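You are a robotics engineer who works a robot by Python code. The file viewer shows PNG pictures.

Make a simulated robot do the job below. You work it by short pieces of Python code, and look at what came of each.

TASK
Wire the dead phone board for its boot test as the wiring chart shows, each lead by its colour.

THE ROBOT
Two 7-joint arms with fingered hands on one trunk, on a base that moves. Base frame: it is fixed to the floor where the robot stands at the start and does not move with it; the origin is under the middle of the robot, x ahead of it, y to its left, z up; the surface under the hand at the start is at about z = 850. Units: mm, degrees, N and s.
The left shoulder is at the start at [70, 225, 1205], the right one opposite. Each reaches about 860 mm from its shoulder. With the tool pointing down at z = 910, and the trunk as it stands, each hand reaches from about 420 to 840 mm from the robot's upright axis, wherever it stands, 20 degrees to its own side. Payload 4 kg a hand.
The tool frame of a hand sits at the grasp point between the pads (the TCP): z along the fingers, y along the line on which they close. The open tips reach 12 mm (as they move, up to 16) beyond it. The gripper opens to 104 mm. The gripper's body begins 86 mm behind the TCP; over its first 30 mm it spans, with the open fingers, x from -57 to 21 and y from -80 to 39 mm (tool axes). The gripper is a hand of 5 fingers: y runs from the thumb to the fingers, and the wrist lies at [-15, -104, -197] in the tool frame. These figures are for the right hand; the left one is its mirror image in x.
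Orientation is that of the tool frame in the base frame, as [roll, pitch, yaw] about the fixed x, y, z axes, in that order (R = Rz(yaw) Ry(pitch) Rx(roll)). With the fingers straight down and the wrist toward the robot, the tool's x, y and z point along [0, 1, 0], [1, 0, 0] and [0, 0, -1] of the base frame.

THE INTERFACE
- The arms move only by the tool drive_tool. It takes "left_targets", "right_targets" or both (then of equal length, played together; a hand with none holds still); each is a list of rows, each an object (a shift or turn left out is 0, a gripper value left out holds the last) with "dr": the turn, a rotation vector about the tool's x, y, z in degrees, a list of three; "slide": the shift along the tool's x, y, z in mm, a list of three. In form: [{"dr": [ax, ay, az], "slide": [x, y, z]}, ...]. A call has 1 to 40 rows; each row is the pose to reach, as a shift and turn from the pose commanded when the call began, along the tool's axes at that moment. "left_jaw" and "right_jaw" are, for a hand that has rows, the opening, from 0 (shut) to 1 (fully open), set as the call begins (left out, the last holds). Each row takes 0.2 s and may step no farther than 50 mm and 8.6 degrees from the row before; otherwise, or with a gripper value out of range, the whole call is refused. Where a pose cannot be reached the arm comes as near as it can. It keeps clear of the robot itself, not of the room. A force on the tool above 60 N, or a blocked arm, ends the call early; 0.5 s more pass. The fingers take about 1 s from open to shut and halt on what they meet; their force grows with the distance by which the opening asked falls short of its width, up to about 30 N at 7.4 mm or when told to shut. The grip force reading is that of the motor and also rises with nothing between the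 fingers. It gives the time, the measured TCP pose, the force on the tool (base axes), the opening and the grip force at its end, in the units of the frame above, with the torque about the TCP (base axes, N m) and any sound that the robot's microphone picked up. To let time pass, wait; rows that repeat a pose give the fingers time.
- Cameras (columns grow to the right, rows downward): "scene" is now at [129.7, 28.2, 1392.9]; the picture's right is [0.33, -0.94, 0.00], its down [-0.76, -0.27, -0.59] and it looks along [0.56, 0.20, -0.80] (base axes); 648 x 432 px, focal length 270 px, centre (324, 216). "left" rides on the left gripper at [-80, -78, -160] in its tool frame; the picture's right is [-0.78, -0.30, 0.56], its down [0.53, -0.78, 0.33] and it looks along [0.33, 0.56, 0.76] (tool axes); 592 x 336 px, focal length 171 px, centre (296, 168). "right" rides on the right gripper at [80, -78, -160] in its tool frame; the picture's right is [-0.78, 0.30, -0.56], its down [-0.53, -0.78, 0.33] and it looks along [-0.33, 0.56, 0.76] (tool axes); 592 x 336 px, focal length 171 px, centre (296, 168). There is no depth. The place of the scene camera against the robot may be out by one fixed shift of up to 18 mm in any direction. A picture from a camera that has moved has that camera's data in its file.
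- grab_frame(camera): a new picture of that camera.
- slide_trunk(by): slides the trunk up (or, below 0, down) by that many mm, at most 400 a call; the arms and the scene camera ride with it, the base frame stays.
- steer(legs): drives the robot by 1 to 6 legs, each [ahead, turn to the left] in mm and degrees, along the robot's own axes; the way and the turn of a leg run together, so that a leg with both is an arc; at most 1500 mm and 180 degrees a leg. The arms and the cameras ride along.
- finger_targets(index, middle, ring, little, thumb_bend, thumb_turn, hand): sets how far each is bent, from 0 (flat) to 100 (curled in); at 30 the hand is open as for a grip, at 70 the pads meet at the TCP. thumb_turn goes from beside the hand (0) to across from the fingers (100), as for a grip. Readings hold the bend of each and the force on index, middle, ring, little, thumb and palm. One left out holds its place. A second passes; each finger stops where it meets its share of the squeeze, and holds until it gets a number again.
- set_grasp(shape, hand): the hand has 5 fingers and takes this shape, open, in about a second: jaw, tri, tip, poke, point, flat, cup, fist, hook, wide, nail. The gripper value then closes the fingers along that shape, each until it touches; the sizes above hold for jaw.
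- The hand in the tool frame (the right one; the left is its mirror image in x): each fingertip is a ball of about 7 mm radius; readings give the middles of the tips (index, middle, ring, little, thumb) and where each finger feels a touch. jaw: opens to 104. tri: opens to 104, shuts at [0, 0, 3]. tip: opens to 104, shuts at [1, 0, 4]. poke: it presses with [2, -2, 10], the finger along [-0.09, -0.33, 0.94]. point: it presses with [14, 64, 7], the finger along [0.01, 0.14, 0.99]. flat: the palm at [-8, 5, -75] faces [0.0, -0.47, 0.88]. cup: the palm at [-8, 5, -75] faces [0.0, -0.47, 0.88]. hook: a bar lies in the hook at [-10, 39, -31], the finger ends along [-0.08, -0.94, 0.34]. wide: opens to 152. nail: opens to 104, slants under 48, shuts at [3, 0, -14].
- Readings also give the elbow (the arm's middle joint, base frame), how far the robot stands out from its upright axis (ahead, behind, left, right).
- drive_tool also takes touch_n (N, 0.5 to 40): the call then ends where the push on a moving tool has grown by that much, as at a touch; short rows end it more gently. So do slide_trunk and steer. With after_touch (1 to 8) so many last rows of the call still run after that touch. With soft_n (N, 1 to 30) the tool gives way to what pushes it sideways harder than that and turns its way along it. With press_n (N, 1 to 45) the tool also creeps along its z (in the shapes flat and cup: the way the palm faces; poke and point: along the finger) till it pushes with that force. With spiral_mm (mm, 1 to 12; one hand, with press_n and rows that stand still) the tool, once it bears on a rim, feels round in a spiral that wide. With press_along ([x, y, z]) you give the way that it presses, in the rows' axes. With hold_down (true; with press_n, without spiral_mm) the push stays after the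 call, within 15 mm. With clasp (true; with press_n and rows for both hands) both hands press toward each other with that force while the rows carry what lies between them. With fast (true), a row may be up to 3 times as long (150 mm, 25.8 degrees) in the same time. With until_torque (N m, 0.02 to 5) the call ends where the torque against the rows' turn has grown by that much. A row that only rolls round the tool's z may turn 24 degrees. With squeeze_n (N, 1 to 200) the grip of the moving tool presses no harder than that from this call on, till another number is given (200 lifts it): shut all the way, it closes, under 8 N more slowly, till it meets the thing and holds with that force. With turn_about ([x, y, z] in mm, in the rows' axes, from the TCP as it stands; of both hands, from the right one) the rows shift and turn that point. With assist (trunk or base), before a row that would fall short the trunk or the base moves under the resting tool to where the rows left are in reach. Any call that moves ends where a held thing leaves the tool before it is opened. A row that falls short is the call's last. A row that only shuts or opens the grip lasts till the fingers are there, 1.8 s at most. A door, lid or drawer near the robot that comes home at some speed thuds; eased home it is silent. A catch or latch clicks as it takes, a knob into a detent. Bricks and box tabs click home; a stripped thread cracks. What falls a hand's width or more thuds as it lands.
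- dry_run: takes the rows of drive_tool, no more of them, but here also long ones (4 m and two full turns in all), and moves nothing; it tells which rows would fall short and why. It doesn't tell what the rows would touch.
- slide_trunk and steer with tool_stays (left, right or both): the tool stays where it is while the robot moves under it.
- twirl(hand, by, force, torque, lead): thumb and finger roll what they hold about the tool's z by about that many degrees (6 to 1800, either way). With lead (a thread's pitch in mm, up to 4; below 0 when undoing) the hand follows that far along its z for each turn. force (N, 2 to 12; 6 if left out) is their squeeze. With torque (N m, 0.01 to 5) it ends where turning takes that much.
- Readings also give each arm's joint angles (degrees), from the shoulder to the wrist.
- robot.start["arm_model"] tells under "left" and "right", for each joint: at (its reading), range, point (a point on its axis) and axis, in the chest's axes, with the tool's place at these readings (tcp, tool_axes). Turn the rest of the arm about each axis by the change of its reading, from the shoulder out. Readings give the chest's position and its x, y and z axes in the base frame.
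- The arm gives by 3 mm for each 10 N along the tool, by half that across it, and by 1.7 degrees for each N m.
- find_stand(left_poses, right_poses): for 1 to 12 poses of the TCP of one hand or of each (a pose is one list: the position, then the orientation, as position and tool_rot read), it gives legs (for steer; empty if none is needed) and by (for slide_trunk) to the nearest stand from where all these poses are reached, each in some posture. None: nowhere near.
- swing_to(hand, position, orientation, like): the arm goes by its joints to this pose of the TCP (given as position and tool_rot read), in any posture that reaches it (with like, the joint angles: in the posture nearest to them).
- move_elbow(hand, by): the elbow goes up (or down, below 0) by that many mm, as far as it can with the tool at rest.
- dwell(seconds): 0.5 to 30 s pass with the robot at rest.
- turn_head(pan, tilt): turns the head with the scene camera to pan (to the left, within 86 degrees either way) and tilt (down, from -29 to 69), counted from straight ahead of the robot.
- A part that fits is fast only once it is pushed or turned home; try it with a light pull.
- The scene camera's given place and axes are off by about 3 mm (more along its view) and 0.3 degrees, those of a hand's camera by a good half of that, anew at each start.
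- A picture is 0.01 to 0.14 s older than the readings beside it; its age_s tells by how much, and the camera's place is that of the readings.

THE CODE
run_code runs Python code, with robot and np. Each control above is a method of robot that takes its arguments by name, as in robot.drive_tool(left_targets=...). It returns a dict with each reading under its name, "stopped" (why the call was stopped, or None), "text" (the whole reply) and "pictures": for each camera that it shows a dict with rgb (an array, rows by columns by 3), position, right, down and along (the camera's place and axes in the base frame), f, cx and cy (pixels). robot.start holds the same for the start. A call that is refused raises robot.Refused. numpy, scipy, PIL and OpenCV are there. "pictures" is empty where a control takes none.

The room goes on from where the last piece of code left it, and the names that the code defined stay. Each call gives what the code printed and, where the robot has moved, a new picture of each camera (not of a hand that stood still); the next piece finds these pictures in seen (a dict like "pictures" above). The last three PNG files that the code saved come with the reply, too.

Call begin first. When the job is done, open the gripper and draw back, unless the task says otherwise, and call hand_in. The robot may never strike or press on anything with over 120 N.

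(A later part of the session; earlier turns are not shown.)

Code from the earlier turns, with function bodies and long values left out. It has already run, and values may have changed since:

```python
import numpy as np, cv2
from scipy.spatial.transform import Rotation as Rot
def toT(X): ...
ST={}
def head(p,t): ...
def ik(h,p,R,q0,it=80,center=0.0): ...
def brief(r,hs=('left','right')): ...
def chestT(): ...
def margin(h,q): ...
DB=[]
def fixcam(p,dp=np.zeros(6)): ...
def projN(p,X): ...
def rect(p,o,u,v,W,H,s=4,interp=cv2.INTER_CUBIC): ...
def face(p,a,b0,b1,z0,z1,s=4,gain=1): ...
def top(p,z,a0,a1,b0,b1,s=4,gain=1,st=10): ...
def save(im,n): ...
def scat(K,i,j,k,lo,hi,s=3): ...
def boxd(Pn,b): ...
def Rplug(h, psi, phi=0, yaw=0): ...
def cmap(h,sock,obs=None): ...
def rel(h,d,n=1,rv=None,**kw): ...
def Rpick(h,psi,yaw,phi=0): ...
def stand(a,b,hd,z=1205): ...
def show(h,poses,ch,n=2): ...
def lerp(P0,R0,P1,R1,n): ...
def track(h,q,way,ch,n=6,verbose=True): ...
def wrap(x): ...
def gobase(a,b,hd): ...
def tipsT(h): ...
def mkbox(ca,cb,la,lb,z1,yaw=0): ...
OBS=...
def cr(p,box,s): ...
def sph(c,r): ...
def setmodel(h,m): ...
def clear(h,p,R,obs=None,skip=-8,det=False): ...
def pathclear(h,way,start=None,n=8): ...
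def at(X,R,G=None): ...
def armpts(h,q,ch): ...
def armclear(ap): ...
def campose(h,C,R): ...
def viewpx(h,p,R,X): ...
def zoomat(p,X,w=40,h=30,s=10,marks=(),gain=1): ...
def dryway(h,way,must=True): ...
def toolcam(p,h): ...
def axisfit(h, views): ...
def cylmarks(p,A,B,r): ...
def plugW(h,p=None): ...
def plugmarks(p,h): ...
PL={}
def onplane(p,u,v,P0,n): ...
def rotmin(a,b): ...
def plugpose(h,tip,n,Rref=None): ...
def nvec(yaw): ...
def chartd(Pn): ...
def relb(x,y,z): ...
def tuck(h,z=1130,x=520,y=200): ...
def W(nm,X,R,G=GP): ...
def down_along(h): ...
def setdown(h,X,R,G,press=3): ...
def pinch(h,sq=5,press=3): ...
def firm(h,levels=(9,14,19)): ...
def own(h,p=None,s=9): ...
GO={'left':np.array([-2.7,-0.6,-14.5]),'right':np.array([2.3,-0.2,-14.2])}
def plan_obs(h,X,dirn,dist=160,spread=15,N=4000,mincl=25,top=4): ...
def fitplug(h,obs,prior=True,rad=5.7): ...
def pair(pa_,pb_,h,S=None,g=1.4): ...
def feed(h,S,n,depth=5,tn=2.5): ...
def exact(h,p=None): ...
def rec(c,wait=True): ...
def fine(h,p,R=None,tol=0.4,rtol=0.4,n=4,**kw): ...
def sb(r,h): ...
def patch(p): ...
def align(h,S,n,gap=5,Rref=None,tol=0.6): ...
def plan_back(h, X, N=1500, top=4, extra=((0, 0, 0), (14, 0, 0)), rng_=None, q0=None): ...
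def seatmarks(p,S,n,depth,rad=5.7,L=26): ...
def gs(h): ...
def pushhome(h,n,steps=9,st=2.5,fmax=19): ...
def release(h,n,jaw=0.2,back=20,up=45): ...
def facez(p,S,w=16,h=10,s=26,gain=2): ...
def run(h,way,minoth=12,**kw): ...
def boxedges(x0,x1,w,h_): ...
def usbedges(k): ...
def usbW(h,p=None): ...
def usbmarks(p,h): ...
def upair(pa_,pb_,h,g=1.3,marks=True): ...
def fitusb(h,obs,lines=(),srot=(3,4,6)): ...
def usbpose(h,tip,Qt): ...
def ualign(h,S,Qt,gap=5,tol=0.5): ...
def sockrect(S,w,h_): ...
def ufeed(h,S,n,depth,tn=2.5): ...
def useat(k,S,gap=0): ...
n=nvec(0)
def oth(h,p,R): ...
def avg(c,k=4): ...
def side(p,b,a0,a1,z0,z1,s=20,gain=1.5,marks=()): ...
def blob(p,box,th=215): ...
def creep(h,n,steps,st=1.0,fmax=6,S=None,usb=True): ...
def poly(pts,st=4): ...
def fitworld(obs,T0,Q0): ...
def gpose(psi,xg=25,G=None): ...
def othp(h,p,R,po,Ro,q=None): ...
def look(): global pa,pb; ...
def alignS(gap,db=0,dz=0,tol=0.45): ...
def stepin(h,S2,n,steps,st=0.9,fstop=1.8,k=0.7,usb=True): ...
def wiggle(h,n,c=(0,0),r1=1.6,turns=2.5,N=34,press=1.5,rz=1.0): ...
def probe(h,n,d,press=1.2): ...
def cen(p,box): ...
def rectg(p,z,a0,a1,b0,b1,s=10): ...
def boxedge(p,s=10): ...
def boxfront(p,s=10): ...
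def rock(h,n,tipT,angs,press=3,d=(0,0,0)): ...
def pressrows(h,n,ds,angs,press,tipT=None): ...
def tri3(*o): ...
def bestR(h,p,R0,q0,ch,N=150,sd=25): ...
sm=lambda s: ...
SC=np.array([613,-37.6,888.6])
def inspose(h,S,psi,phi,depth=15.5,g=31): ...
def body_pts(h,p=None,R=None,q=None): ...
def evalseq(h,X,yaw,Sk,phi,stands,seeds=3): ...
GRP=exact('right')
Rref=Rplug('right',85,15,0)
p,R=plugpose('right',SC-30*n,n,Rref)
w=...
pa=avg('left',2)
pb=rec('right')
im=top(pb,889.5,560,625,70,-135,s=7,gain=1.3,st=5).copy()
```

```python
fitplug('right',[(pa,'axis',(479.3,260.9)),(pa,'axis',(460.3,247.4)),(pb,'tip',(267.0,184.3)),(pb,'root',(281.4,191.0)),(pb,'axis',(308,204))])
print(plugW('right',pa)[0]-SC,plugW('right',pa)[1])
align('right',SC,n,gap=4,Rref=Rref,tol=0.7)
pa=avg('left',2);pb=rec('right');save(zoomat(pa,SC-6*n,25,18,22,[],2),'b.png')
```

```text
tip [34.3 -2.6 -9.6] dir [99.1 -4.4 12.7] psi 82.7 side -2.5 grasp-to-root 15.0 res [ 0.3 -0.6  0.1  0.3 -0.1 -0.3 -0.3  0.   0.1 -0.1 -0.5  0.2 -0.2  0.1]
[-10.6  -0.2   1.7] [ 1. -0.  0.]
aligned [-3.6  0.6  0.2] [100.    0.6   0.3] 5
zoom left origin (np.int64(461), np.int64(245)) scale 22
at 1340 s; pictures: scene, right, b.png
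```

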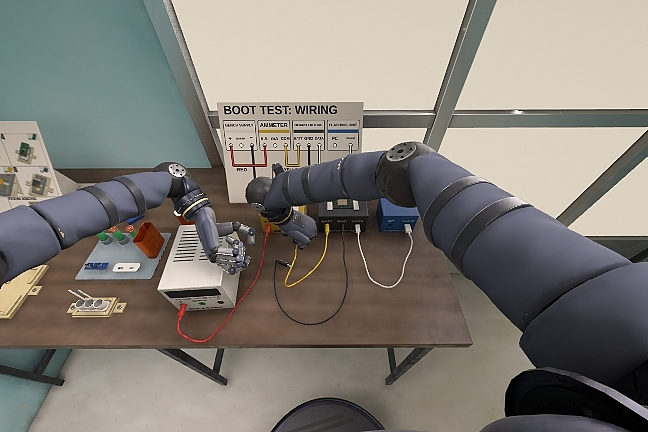

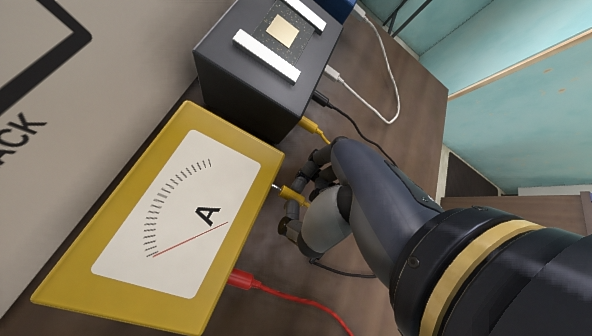

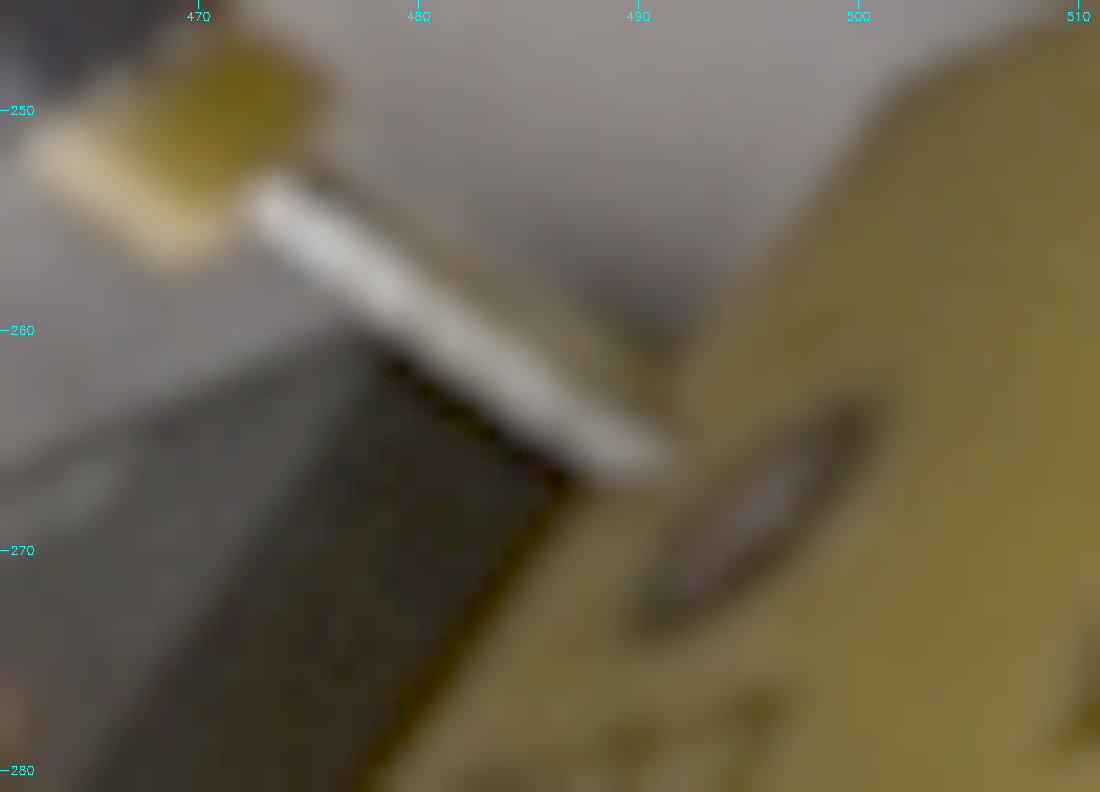

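```python
r=feed('right',SC,n,depth=6,tn=2.5)
pa=rec('left');pb=rec('right');save(pair(pa,pb,'right',SC,g=1.8),'a.png');gs('right');print(toT(ST['right_wrist_force']))
```

```text
t=1342 stopped in row 10 (right hand): the force on the tool changed by as much as was asked; the commanded pose now lies on the row's line, as far along as the tool got 
  tip [617.  -37.8 888.5] F [-1.7  0.  -0.8] mean  ff [5.2, 0.0, 0.1, 0.1, 4.8, 0.0] []
  depth 4.0 [ 4.  -0.2 -0.1]
zoom left origin (np.int64(442), np.int64(235)) scale 10
zoom right origin (np.int64(257), np.int64(173)) scale 15
  tips [4.0, 9.2, -13.7] [3.3, -12.5, -14.7] touch [[4.1, 3.9, -13.2], [3.0, -8.1, -14.0]] ff [4.9, 0.0, 0.1, 0.0, 5.1, 0.1] gap 6.8
[-0.8  0.2  0. ]
at 1344 s; pictures: scene, right, a.png
```

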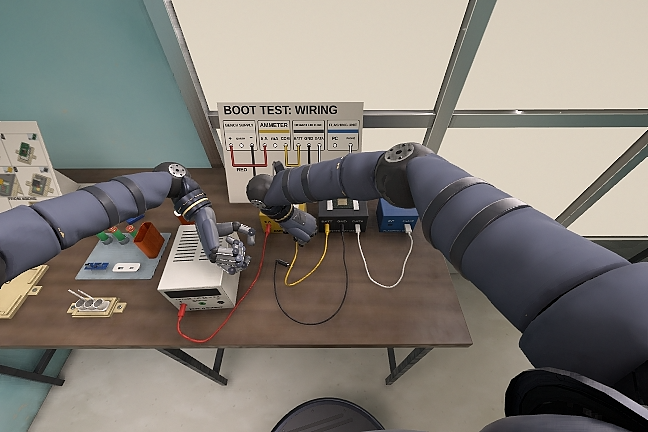

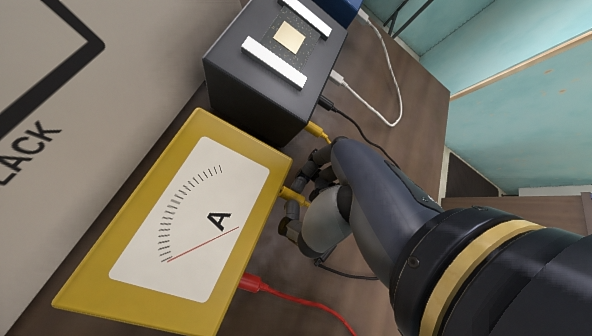

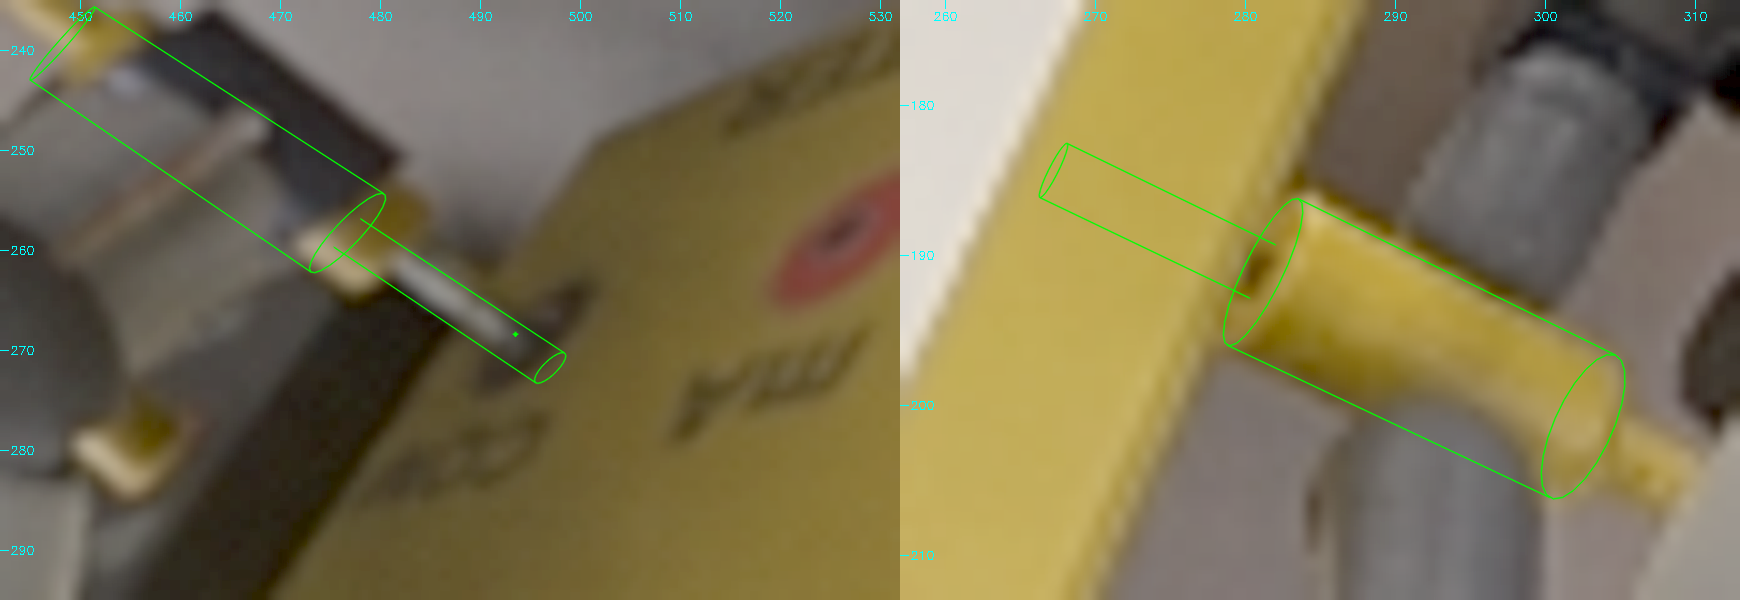

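```python
pushhome('right',n,steps=2,st=2.0,fmax=3.2)
ok=firm('right',(9,))
if ok:pushhome('right',n,steps=2,st=2.0,fmax=5.5)
ok=ok and firm('right',(14,20))
if ok:pushhome('right',n,steps=8,st=2.5,fmax=13.5)
print(plugW('right')[0]-SC,clear('right',*exact('right'),det=True))
pa=rec('left');pb=rec('right');save(pair(pa,pb,'right',SC,g=1.8),'a.png');gs('right')
```

```text
0 went 1.9 F [-2.5  0.5  0.5] other F [-0.5 -0.5  0.3] gave -0.4 ff [5.0, 0.1, 0.0, 0.1, 5.2, 0.0]  
1 went 3.8 F [-2.5 -0.1 -0.4] other F [0.6 0.2 0.3] gave -0.1 ff [5.1, 0.0, 0.1, 0.1, 5.0, 0.1]  
sq 9 None 9.5
  tips [4.4, 8.1, -14.3] [3.5, -13.4, -15.0] touch [[3.1, 4.5, -13.5], [3.4, -8.4, -14.7]] ff [8.4, 0.0, 0.1, 0.0, 8.7, 0.0] gap 5.3
0 went 1.3 F [-3.3  0.2  1.4] other F [-0.2  0.2 -0.4] gave -0.2 ff [8.6, 0.1, 0.1, 0.1, 8.8, 0.1]  
1 went 1.7 F [-4.7 -0.4  0.5] other F [ 0.4  0.1 -0.2] gave -0.4 ff [8.7, 0.0, 0.0, 0.0, 8.2, 0.1]  
sq 14 None 14.3
  tips [4.6, 7.4, -13.8] [3.5, -11.9, -15.4] touch [[5.1, 3.9, -13.1], [3.6, -6.4, -13.2]] ff [13.1, 0.1, 0.0, 0.1, 11.7, 0.0] gap 4.9
sq 20 None 20.0
  tips [3.8, 8.5, -13.8] [3.4, -11.8, -15.5] touch [[3.0, 4.1, -13.2], [2.7, -6.9, -14.2]] ff [18.7, 0.0, 0.0, 0.1, 18.0, 0.1] gap 4.9
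0 went 1.9 F [-6.1 -1.2  0.6] other F [ 0.  -0.4 -0.3] gave -0.9 ff [18.8, 0.1, 0.0, 0.1, 17.8, 0.0]  
1 went 2.2 F [-9.4 -0.5  1.5] other F [ 0.3 -0.4 -0.4] gave -1.3 ff [18.7, 0.1, 0.1, 0.0, 18.1, 0.0]  
2 went 7.6 F [-8.1 -0.8  0.5] other F [-0.4 -0.2 -0.4] gave -1.1 ff [19.1, 0.1, 0.1, 0.1, 17.9, 0.0]  
3 went 8.1 F [-12.   -1.6   0.5] other F [-0.2 -0.2  0.2] gave -2.4 ff [19.6, 0.0, 0.1, 0.0, 17.0, 0.0]  
4 went 8.3 F [-14.1  -1.1   1.8] other F [ 0.2  0.6 -0.3] gave -2.7 ff [19.1, 0.0, 0.0, 0.0, 18.1, 0.1]  
[17.8 -1.2 -0. ] {'amm': 1.7, 'fix': 18.5}
zoom left origin (np.int64(467), np.int64(250)) scale 10
zoom right origin (np.int64(257), np.int64(173)) scale 15
  tips [3.8, 8.5, -13.8] [2.0, -11.7, -16.8] touch [[2.6, 4.7, -13.4], [1.6, -7.1, -14.8]] ff [18.9, 0.0, 0.0, 0.0, 17.8, 0.0] gap 5.2
at 1358 s; pictures: scene, right, a.png
```

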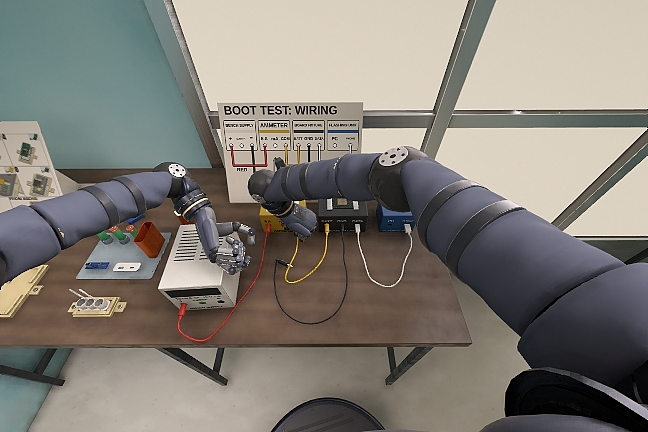

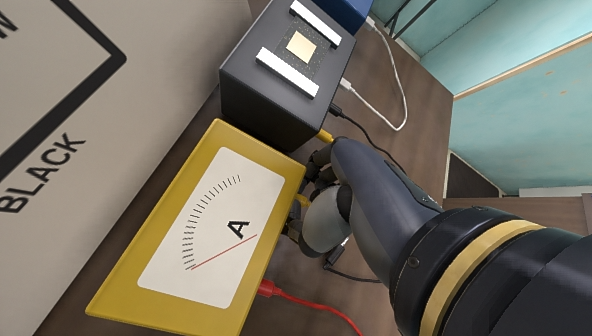

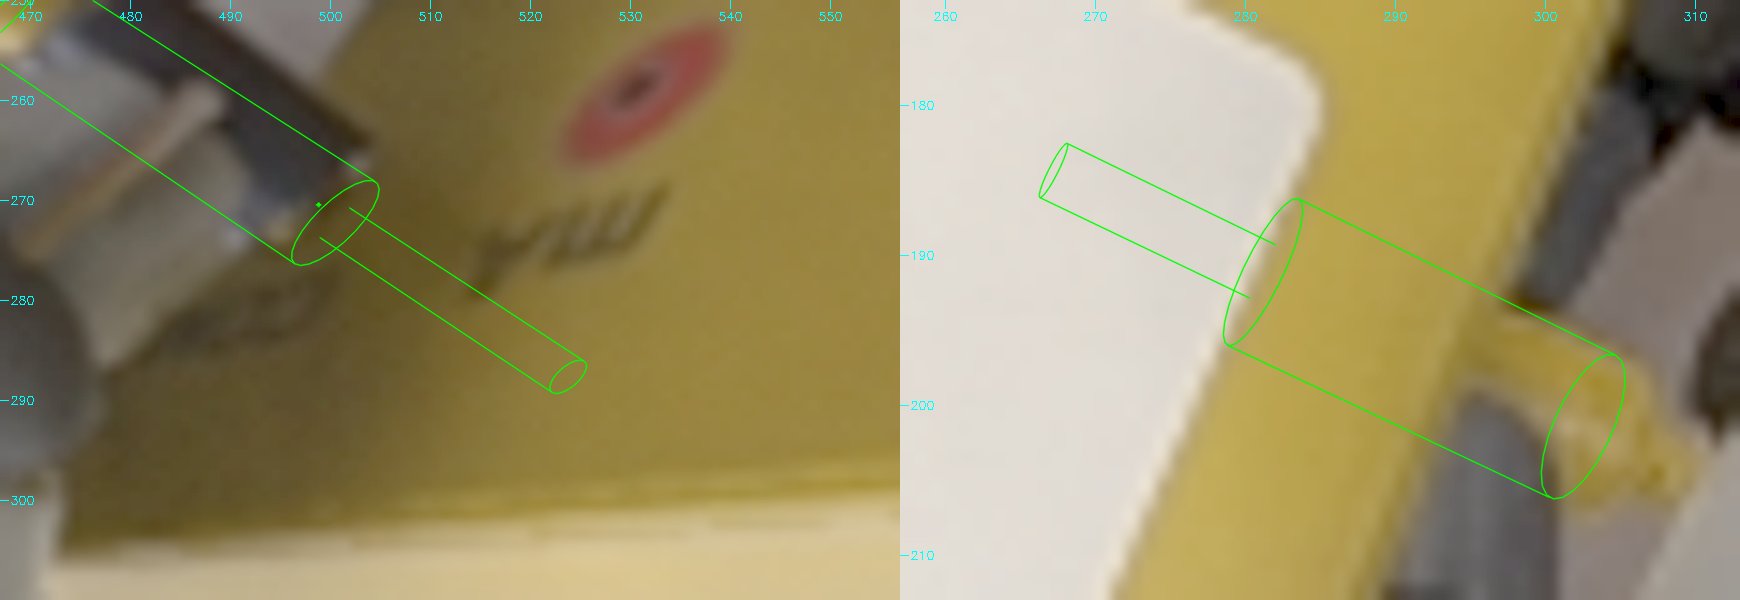

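```python
pushhome('right',n,steps=1,st=1.5,fmax=15)
release('right',n,jaw=0.2,back=25,up=45)
pa=avg('left',2);pb=avg('right',2)
save(np.vstack([zoomat(pa,SC-12*n,40,22,14,seatmarks(pa,SC,n,15.5,6.5),2),zoomat(pa,SC-12*n,40,22,14,[],2.2)]),'a.png')
im=top(pb,889.5,560,625,70,-135,s=7,gain=1.3,st=5).copy();cv2.line(im,(0,int((625-587)*7)),(1435,int((625-587)*7)),(0,255,0),1);save(im,'b.png')
```

```text
0 went 1.4 F [-15.9  -1.3   3.1] other F [-0.1  0.9 -0.4] gave -0.0 ff [19.3, 0.0, 0.0, 0.0, 18.8, 0.1]  
released [566.2 -48.8 917.6] [-0.2 -0.4  0.4]
zoom left origin (np.int64(438), np.int64(237)) scale 14
zoom left origin (np.int64(438), np.int64(237)) scale 14
at 1368 s; pictures: scene, right, a.png, b.png
```

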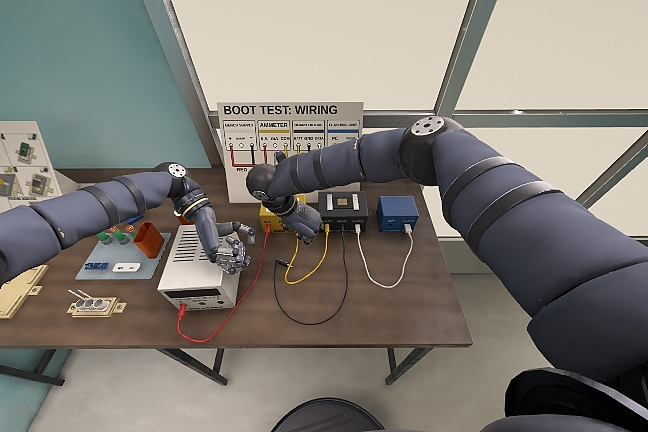

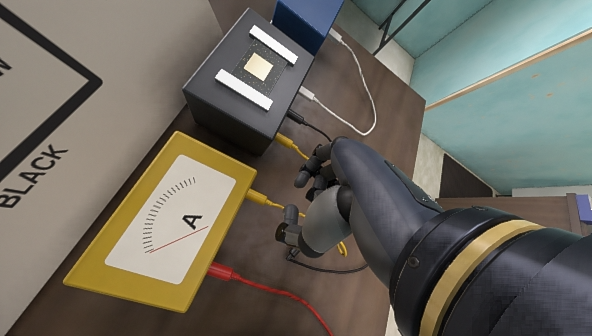

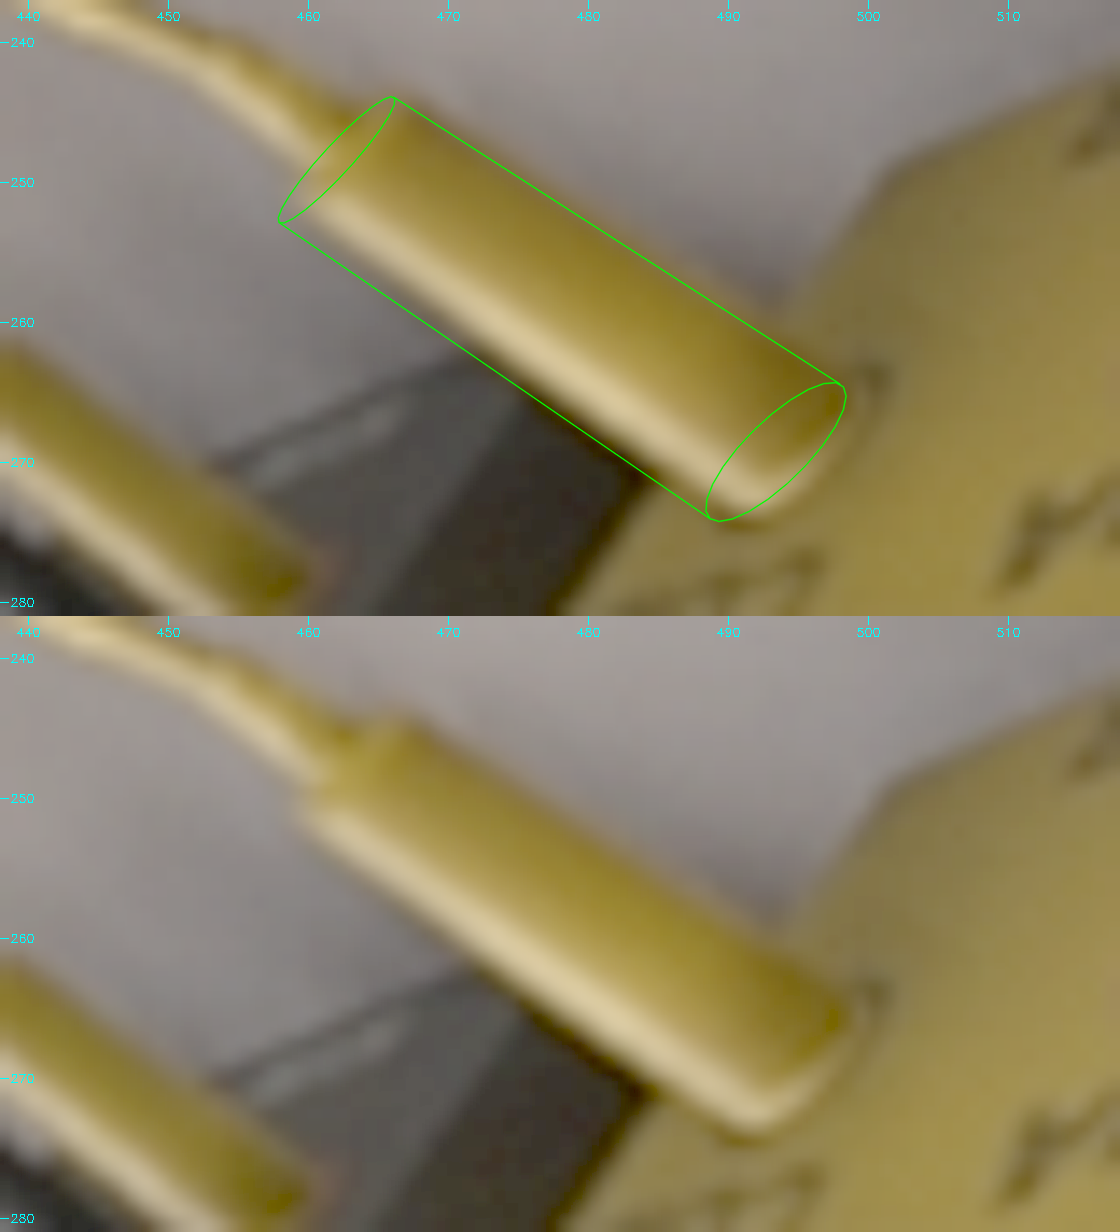

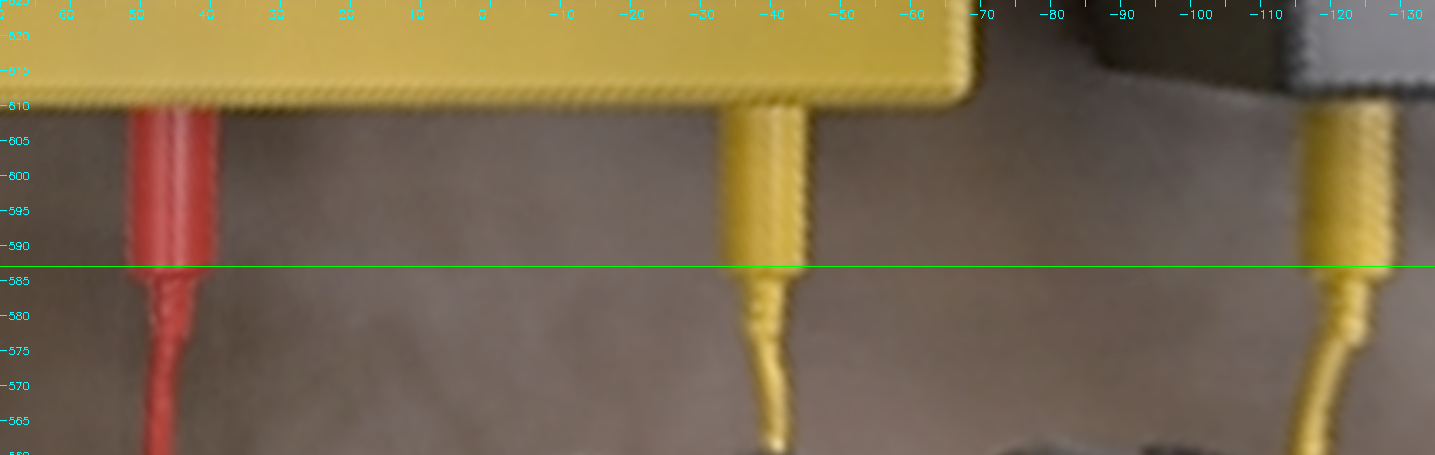

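```python
OBS['com']=mkbox(583,-37.6,60,14,895.6)
t,R=exact('right');w=[('up',np.array([500,-150,1010.]),Rplug('right',84,10,0)),('s',np.array([500,-260,1060.]),Rplug('right',84,10,0))]
print(track('right',np.array(ST['right_joint angles']),w,chestT())[:2]);run('right',w,step=25,mincl=5)
t,R=exact('left');w=[('up',t+[0,60,70],R),('s',np.array([470,300,1130.]),Rplug('left',80,-20,0))]
print(track('left',np.array(ST['left_joint angles']),w,chestT())[:2]);run('left',w,step=25,mincl=10)
head(-5,55);ps=avg('scene',2);pr=rec('right',False);pl=rec('left',False)
save(top(ps,853,280,640,280,-220,s=3,gain=1.5,st=20),'a.png')
```

```text
up [  97   25 -116  103  -93   94    5] m 21 e 0.0 elb [ 454. -366. 1343.]
   s [ 102   46 -113  118  -97  100   -3] m 15 e 0.0 elb [ 414. -485. 1357.]
(np.float64(14.83977846830345), np.float64(8.101450936159226e-05))
   up [ 77  32 -90  65 -44 102 -25] m 13 e 0.0 elb [ 248.  333. 1255.]
   s [ 100   55  -98  101 -104   91  -54] m 12 e 0.0 elb [ 145.  409. 1350.]
(np.float64(12.411657998704428), np.float64(0.0003997546990507359))
at 1379 s; pictures: scene, right, left, a.png
```

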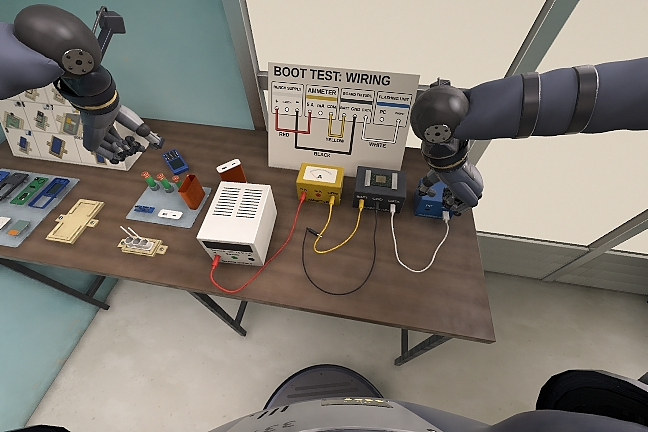

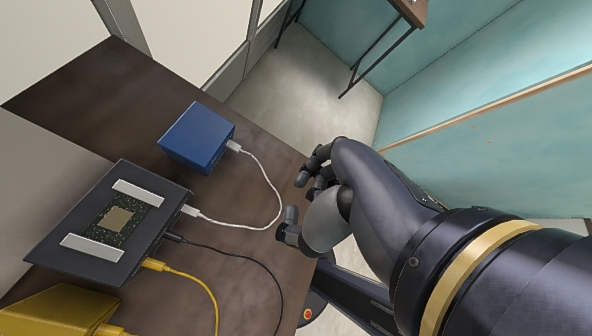

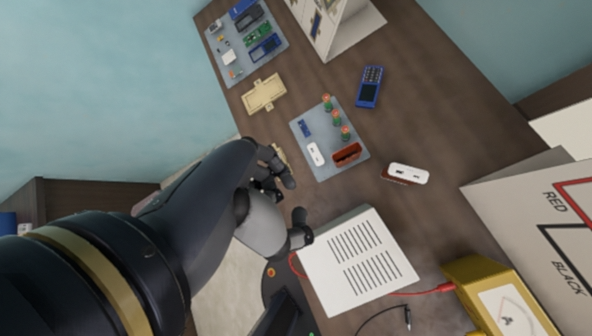

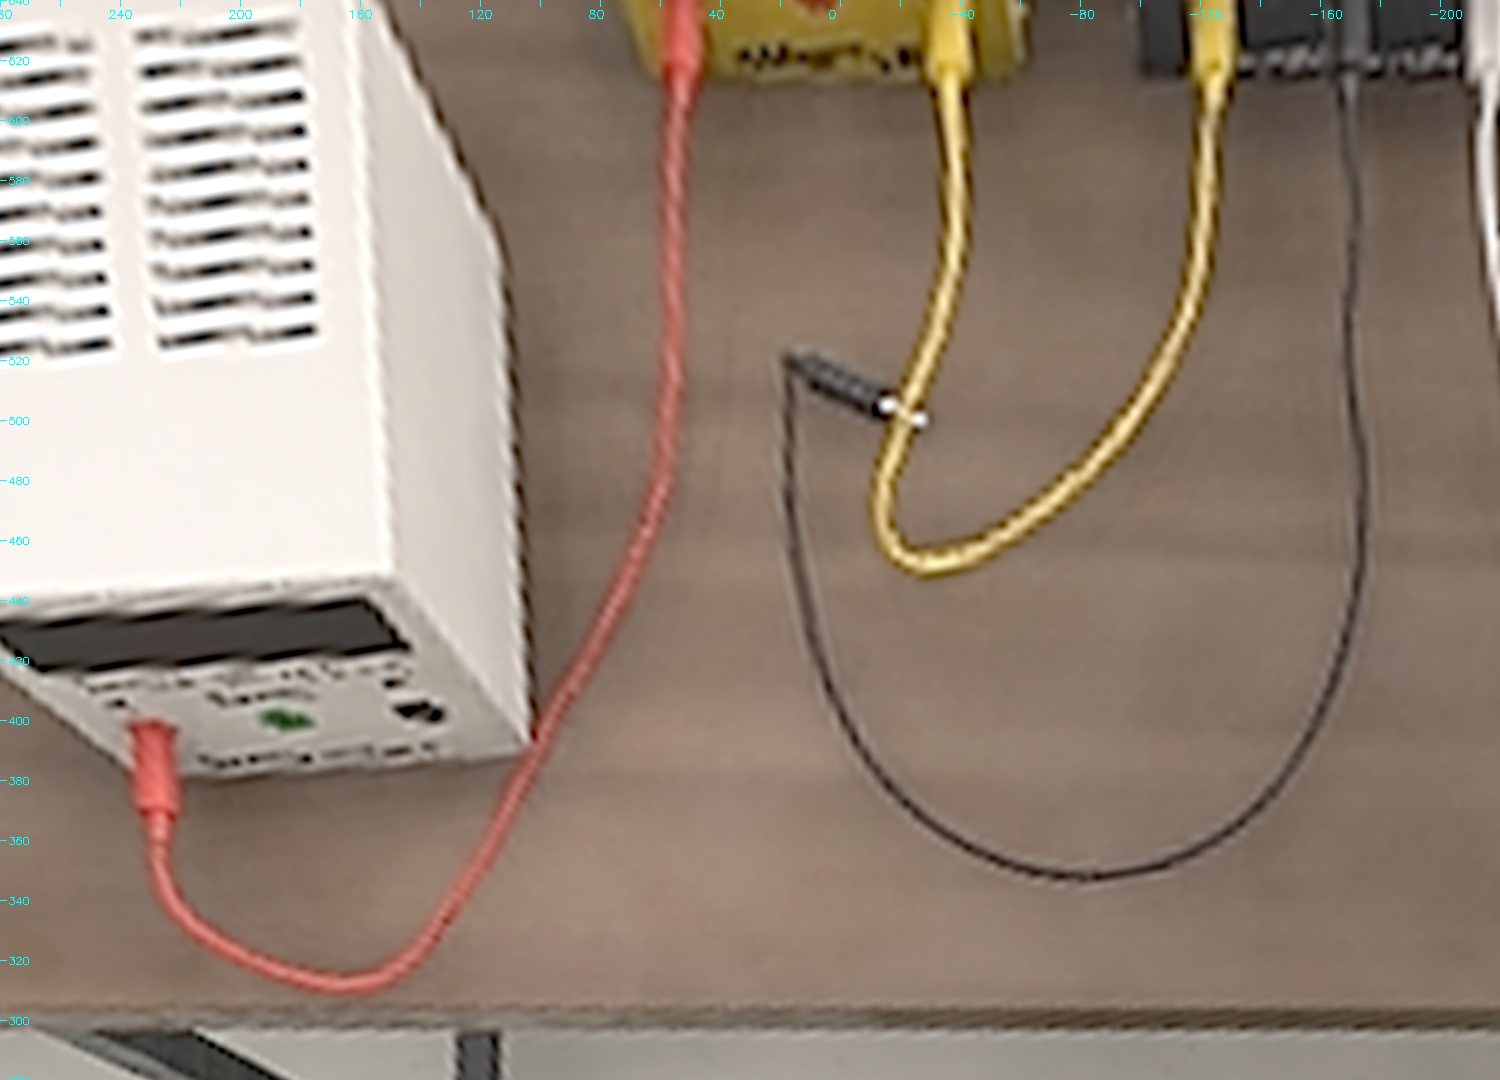

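```python
SM=np.array([383.6,121.2,894.]);nm_=nvec(4)
def inspose2(h,S,psi,phi,yaw,depth=15.5,g=31):
    R=Rplug(h,psi,phi,yaw);return at(S+(depth-g)*nvec(yaw),R,GO[h]),R
OBS['redplus']=mkbox(352,204,55,12,900,4)
for psi in(74,78,82):print(psi,clear('right',*inspose2('right',SM,psi,10,4),det=True),clear('right',at((511,-1,856),Rplug('right',psi,-1,-113),GO['right']),Rplug('right',psi,-1,-113),det=True))
h='right';Rk=Rplug(h,78,-1,-113);pk=at((511,-1,856),Rk,GO[h]);out=[]
way=[('up',pk+[0,0,50],Rk),('m1',np.array([410,-10,900.]),Rplug(h,78,0,-60)),('m2',np.array([320,50,890.]),Rplug(h,78,5,-10)),('pre',)+inspose2(h,SM,78,10,4,-20),('in',)+inspose2(h,SM,78,10,4)]
for st_ in [(a_,b_,h_,z_) for a_ in(0,-80) for b_ in(100,220,340) for h_ in(-10,5,20) for z_ in(1220,1320)]:
    ch=stand(*st_);q,e=ik(h,ch[1].T@(pk-ch[0]),ch[1].T@Rk,np.array([60,50,-95,80,-80,90,50.]),center=10)
    if e>1:continue
    m,e,q2=track(h,q,way,ch,n=3,verbose=False)
    if e<1:out.append((round(min(m,margin(h,q))),st_,np.round(q).astype(int).tolist(),np.round(q2).astype(int).tolist()))
for o in sorted(out,key=lambda x:-x[0])[:14]:print(o)
```

```text
74 {'sup': 4.9} {'amm': 12.5, 'redplug': 18.7, 'com': 7.4, 'tab': -2.8}
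78 {'sup': 3.4} {'amm': 16.7, 'redplug': 20.1, 'com': 6.0, 'tab': -2.7}
82 {'sup': -0.7} {'amm': 20.5, 'redplug': 22.2, 'com': 4.7, 'tab': -2.5}
(21, (0, 100, 20, 1320), [60, 36, -91, 59, -71, 88, 65], [78, 13, -124, 110, -110, 90, 37])
(18, (0, 100, 5, 1320), [63, 8, -92, 31, -76, 96, 53], [77, -2, -122, 100, -109, 91, 26])
(17, (0, 220, 5, 1320), [63, 23, -94, 40, -75, 96, 47], [78, 19, -126, 116, -121, 91, 25])
(15, (0, 100, 5, 1220), [74, 18, -98, 54, -65, 98, 67], [95, -2, -119, 110, -94, 90, 28])
(14, (-80, 220, 20, 1320), [61, 28, -86, 17, -77, 101, 33], [71, 42, -115, 116, -126, 93, 16])
(13, (0, 100, 20, 1220), [71, 44, -93, 75, -66, 92, 74], [95, 13, -122, 121, -95, 90, 39])
(13, (0, 340, 5, 1320), [62, 31, -93, 33, -79, 99, 32], [63, 49, -113, 126, -142, 96, 6])
(11, (0, 220, 20, 1320), [57, 50, -89, 62, -73, 90, 54], [71, 37, -123, 126, -127, 95, 33])
(11, (-80, 100, 20, 1220), [73, 32, -94, 45, -66, 101, 59], [94, 20, -120, 112, -98, 91, 23])
(8, (-80, 220, 20, 1220), [72, 45, -94, 48, -68, 103, 49], [88, 45, -117, 127, -113, 98, 17])
(7, (0, 220, 5, 1220), [75, 33, -99, 60, -67, 100, 58], [95, 19, -124, 128, -106, 91, 27])
(6, (0, 340, 20, 1320), [53, 58, -87, 55, -74, 93, 39], [36, 68, -91, 134, -151, 98, 8])
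(5, (0, 220, -10, 1220), [74, 2, -97, 27, -75, 108, 44], [96, 4, -121, 117, -104, 89, 16])
(3, (-80, 340, 20, 1220), [70, 51, -93, 39, -73, 107, 33], [56, 74, -85, 135, -131, 103, -6])
at 1379 s; pictures: none, as the robot has not moved
```

```python
gobase(5,122,15);head(-15,58);brief(ST)
VIRT={'right':[inspose2('right',SM,78,10,4,-25),inspose2('right',SM,78,10,4)]}
OBS['holder']=mkbox(395,437,60,135,915)
RES=[]
for dirn,dist in (([-0.4,0.85,0.3],200),([-0.45,0.8,0.45],260)):
    RES+=plan_obs('left',SM-[10,0,0],dirn,dist=dist,spread=9,mincl=15,N=5000,top=4)
```

```text
base [  2.3 113.4  15.8]
t=1389 stop=None
 left p=[ 461.7  552.3 1128. ] rpy=[-159.5    9.3 -175.5] F=[0.  0.3 0.2] gap=21.4 ff=[0.0, 0.0, 0.1, 0.0, 0.0, 0.0] q=[ 107   54 -107  101 -100   87  -53]
 right p=[ 502.6   -9.  1060.7] rpy=[-170.1   -5.7    0.2] F=[1.  0.1 0.2] gap=22.1 ff=[0.0, 0.0, 0.0, 0.0, 0.0, 0.1] q=[ 104   46 -115  118  -96   99   -3]
[257. 110. 843.] [-101.   -2. -165.] cl 61 32 113 D 173 [-43.  86.  28.] [  18.   35.  -81.  112. -141.   41.  -20.] [  52.  541. 1047.] [452. 202.]
[248. 116. 849.] [ -97.    6. -174.] cl 63 38 111 D 176 [-41.  85.  32.] [  19.   37.  -81.  111. -133.   35.  -39.] [  49.  554. 1056.] [448. 161.]
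[267. 111. 842.] [ -97.    7. -167.] cl 55 32 109 D 175 [-43.  86.  29.] [  12.   34.  -75.  110. -144.   36.  -31.] [  25.  531. 1038.] [430. 185.]
[265. 165. 804.] [-116.   21.  172.] cl 49 67 103 D 177 [-39.  84.  37.] [  18.   38.  -79.  110. -153.   43.  -45.] [  43.  555. 1056.] [484. 179.]
729 [0, 0, 0, 0]
[256. 157. 859.] [-114.   -3. -153.] cl 64 34 153 D 221 [-42.  80.  42.] [  26.   38.  -88.  123. -154.   58.    9.] [  76.  564. 1071.] [425. 238.]
[230. 148. 877.] [-104.    3. -169.] cl 88 57 166 D 223 [-44.  79.  43.] [  18.   43.  -80.  124. -145.   45.  -21.] [  30.  578. 1075.] [442. 168.]
[236. 200. 830.] [-121.   31.  159.] cl 65 64 136 D 227 [-47.  76.  45.] [  11.   47.  -72.  117. -150.   39.  -67.] [  -4.  584. 1080.] [452. 118.]
[253. 232. 826.] [-129.   35.  154.] cl 68 77 135 D 244 [-44.  79.  44.] [   4.   48.  -62.  117. -153.   38.  -75.] [ -28.  582. 1081.] [460. 139.]
1793 [0, 2, 0, 3]
at 1389 s; pictures: scene, right, left
```

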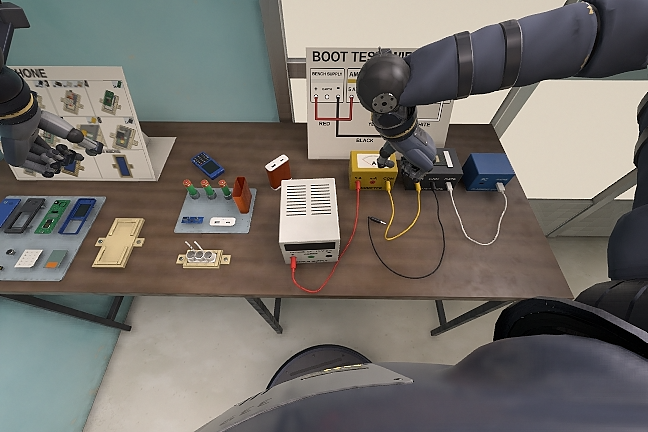

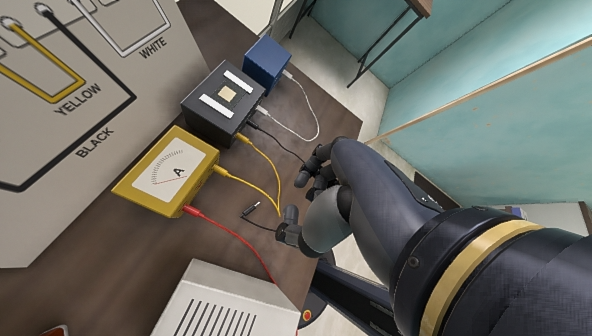

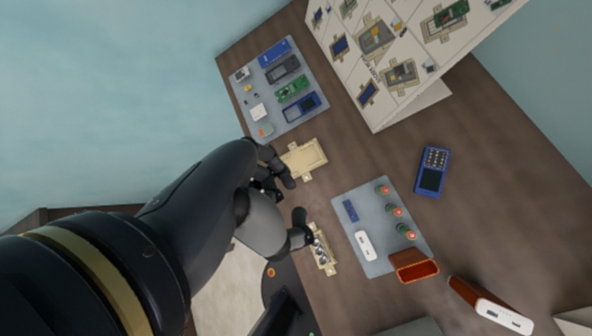

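```python
pO,RO=RES[0];pO=pO+[-4,25,20]
t,R=exact('left');Rm=Rot.from_rotvec(0.6*Rot.from_matrix(RO@R.T).as_rotvec()).as_matrix()@R
w=[('a',np.array([380,330,1040.]),Rm),('b',np.array([280,190,960.]),RO),('o',pO,RO)]
print(track('left',np.array(ST['left_joint angles']),w,chestT())[:2],[clear('left',x[1],x[2],skip=99,det=True) for x in w])
Rk=Rplug('right',78,-1,-113);pk=at((511,-1,856),Rk,GO['right'])
w2=[('a',np.array([500,10,1000.]),Rplug('right',80,5,-60)),('h',pk+[10,25,65],Rk)]
print(track('right',np.array(ST['right_joint angles']),w2,chestT())[:2],[clear('right',x[1],x[2],skip=99,det=True) for x in w2])
```

```text
a [ 71  56 -83 124 -99  69 -28] m 20 e 0.0 elb [ 120.  656. 1251.]
   b [  26   50  -70  131 -123   51  -23] m 13 e 0.0 elb [  47.  611. 1113.]
   o [   7   37  -65  117 -136   49  -32] m 15 e 0.0 elb [  -1.  537. 1042.]
(np.float64(12.791536220046055), np.float64(0.0008242715593744918)) [{}, {}, {}]
   a [  90   36 -111   93  -75   99   46] m 14 e 0.0 elb [ 449. -176. 1309.]
   h [ 70  33 -96  63 -66  92  69] m 17 e 0.0 elb [ 436. -167. 1216.]
(np.float64(14.296977756866042), np.float64(0.00021428381102653026)) [{}, {'sup': 11.5}]
at 1389 s; pictures: none, as the robot has not moved
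```

```python
run('left',w,step=25,rstep=6,mincl=12)
w2[1]=('h',pk+[5,10,60],Rk)
run('right',w2,step=25,rstep=6,mincl=8,jaw=0.21)
pa=avg('left',2);pb=avg('right',2)
save(top(pb,856,450,580,60,-70,s=7,gain=2,st=5),'a.png')
def facey(p,S,yaw,w=70,h=30,s=9,gain=1.3,c=0):
    l=np.cross([0,0,1],nvec(yaw));im=rect(p,tuple(S+l*(w+c)+[0,0,h]),tuple(-l),(0,0,-1),2*w,2*h,s);im=(255*(im/255.)**(1/gain)).astype(np.uint8).copy()
    for k in range(-200,200,10):
        X=int((w+c-k)*s);cv2.line(im,(X,0),(X,20 if k==0 else 8),(0,255,255));cv2.putText(im,str(k),(X-8,32),0,0.4,(0,255,255))
    for k in range(-h,h+1,10):cv2.line(im,(0,int((k+h)*s)),(20 if k==0 else 8,int((k+h)*s)),(0,255,255))
    cv2.drawMarker(im,(int((w+c)*s),int(h*s)),(0,255,0),cv2.MARKER_CROSS,10);return im
save(facey(pa,SM,4,c=42),'b.png')
```

```text
goto left stop None err [ 0. -0.  4.] 0.2
goto left stop None err [-0.5  1.8 -2.4] 0.2
at 1402 s; pictures: scene, right, left, a.png, b.png
```

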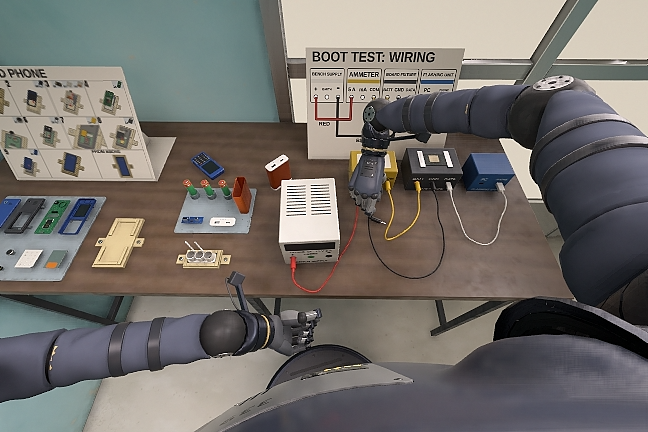

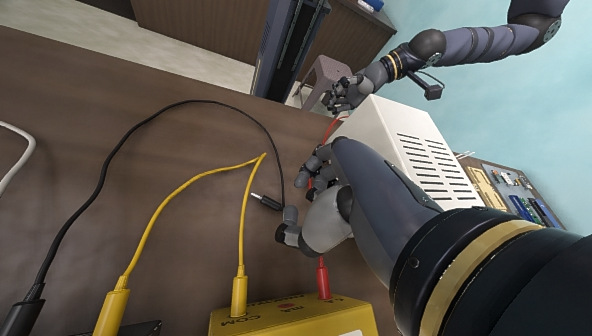

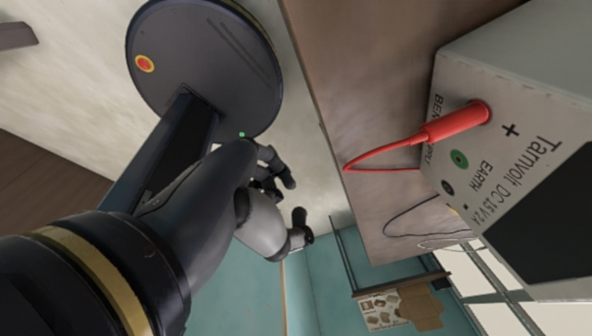

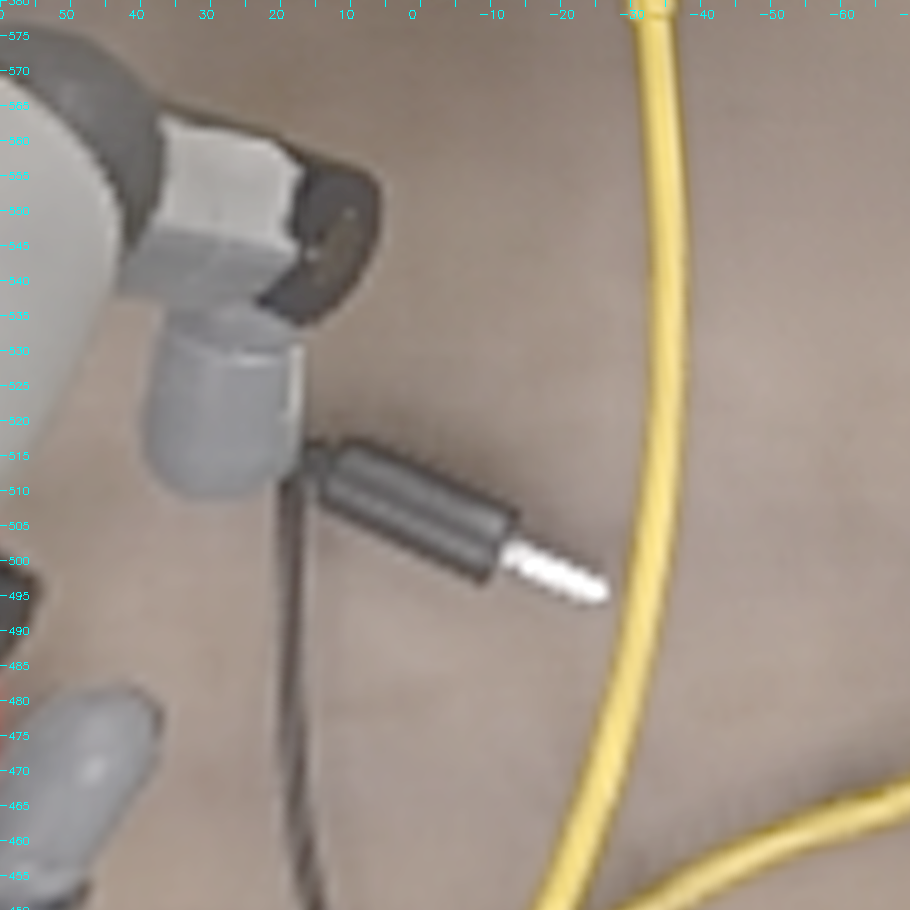

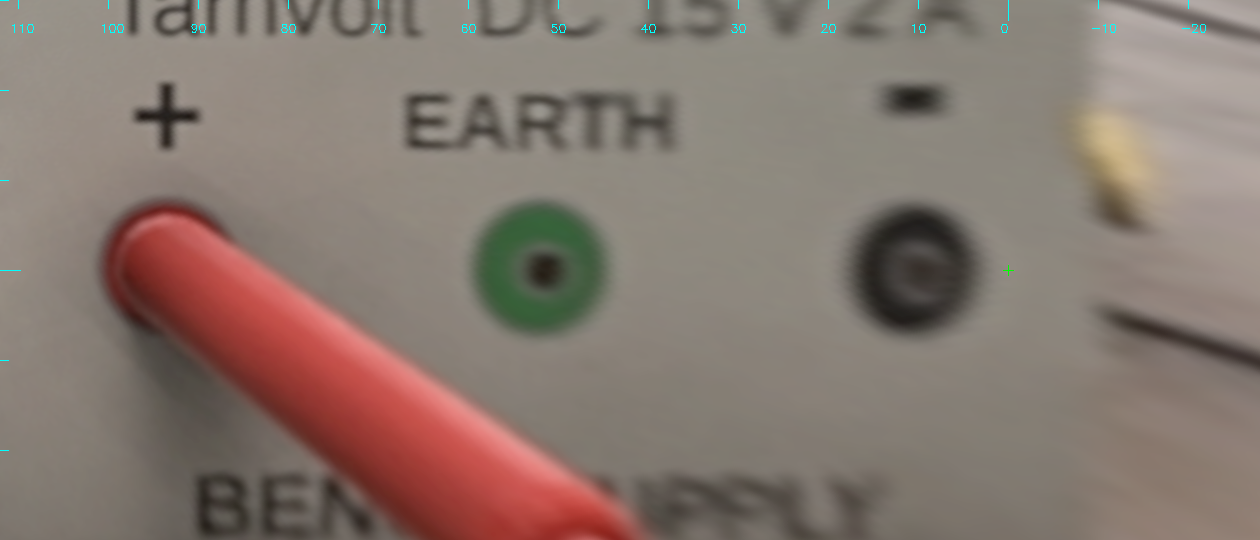

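```python
ps=avg('scene',2);plo=[p for p in DB if p['cam']=='left' and 1378<p['st']['t']<1380][-1]
save(np.hstack([top(plo,978,360,580,260,80,s=4,gain=1,st=10),top(ps,978,360,580,260,80,s=4,gain=1,st=10)]),'a.png')
save(np.hstack([top(pa,850.5,360,440,260,80,s=5,gain=1.3,st=10),top(ps,850.5,360,440,260,80,s=5,gain=1.3,st=10)]),'b.png')
save(zoomat(pa,SM+[4,40,0],50,70,7,[],1.3),'c.png')
```

```text
zoom left origin (np.int64(415), np.int64(95)) scale 7
at 1404 s; pictures: scene, a.png, b.png, c.png
```

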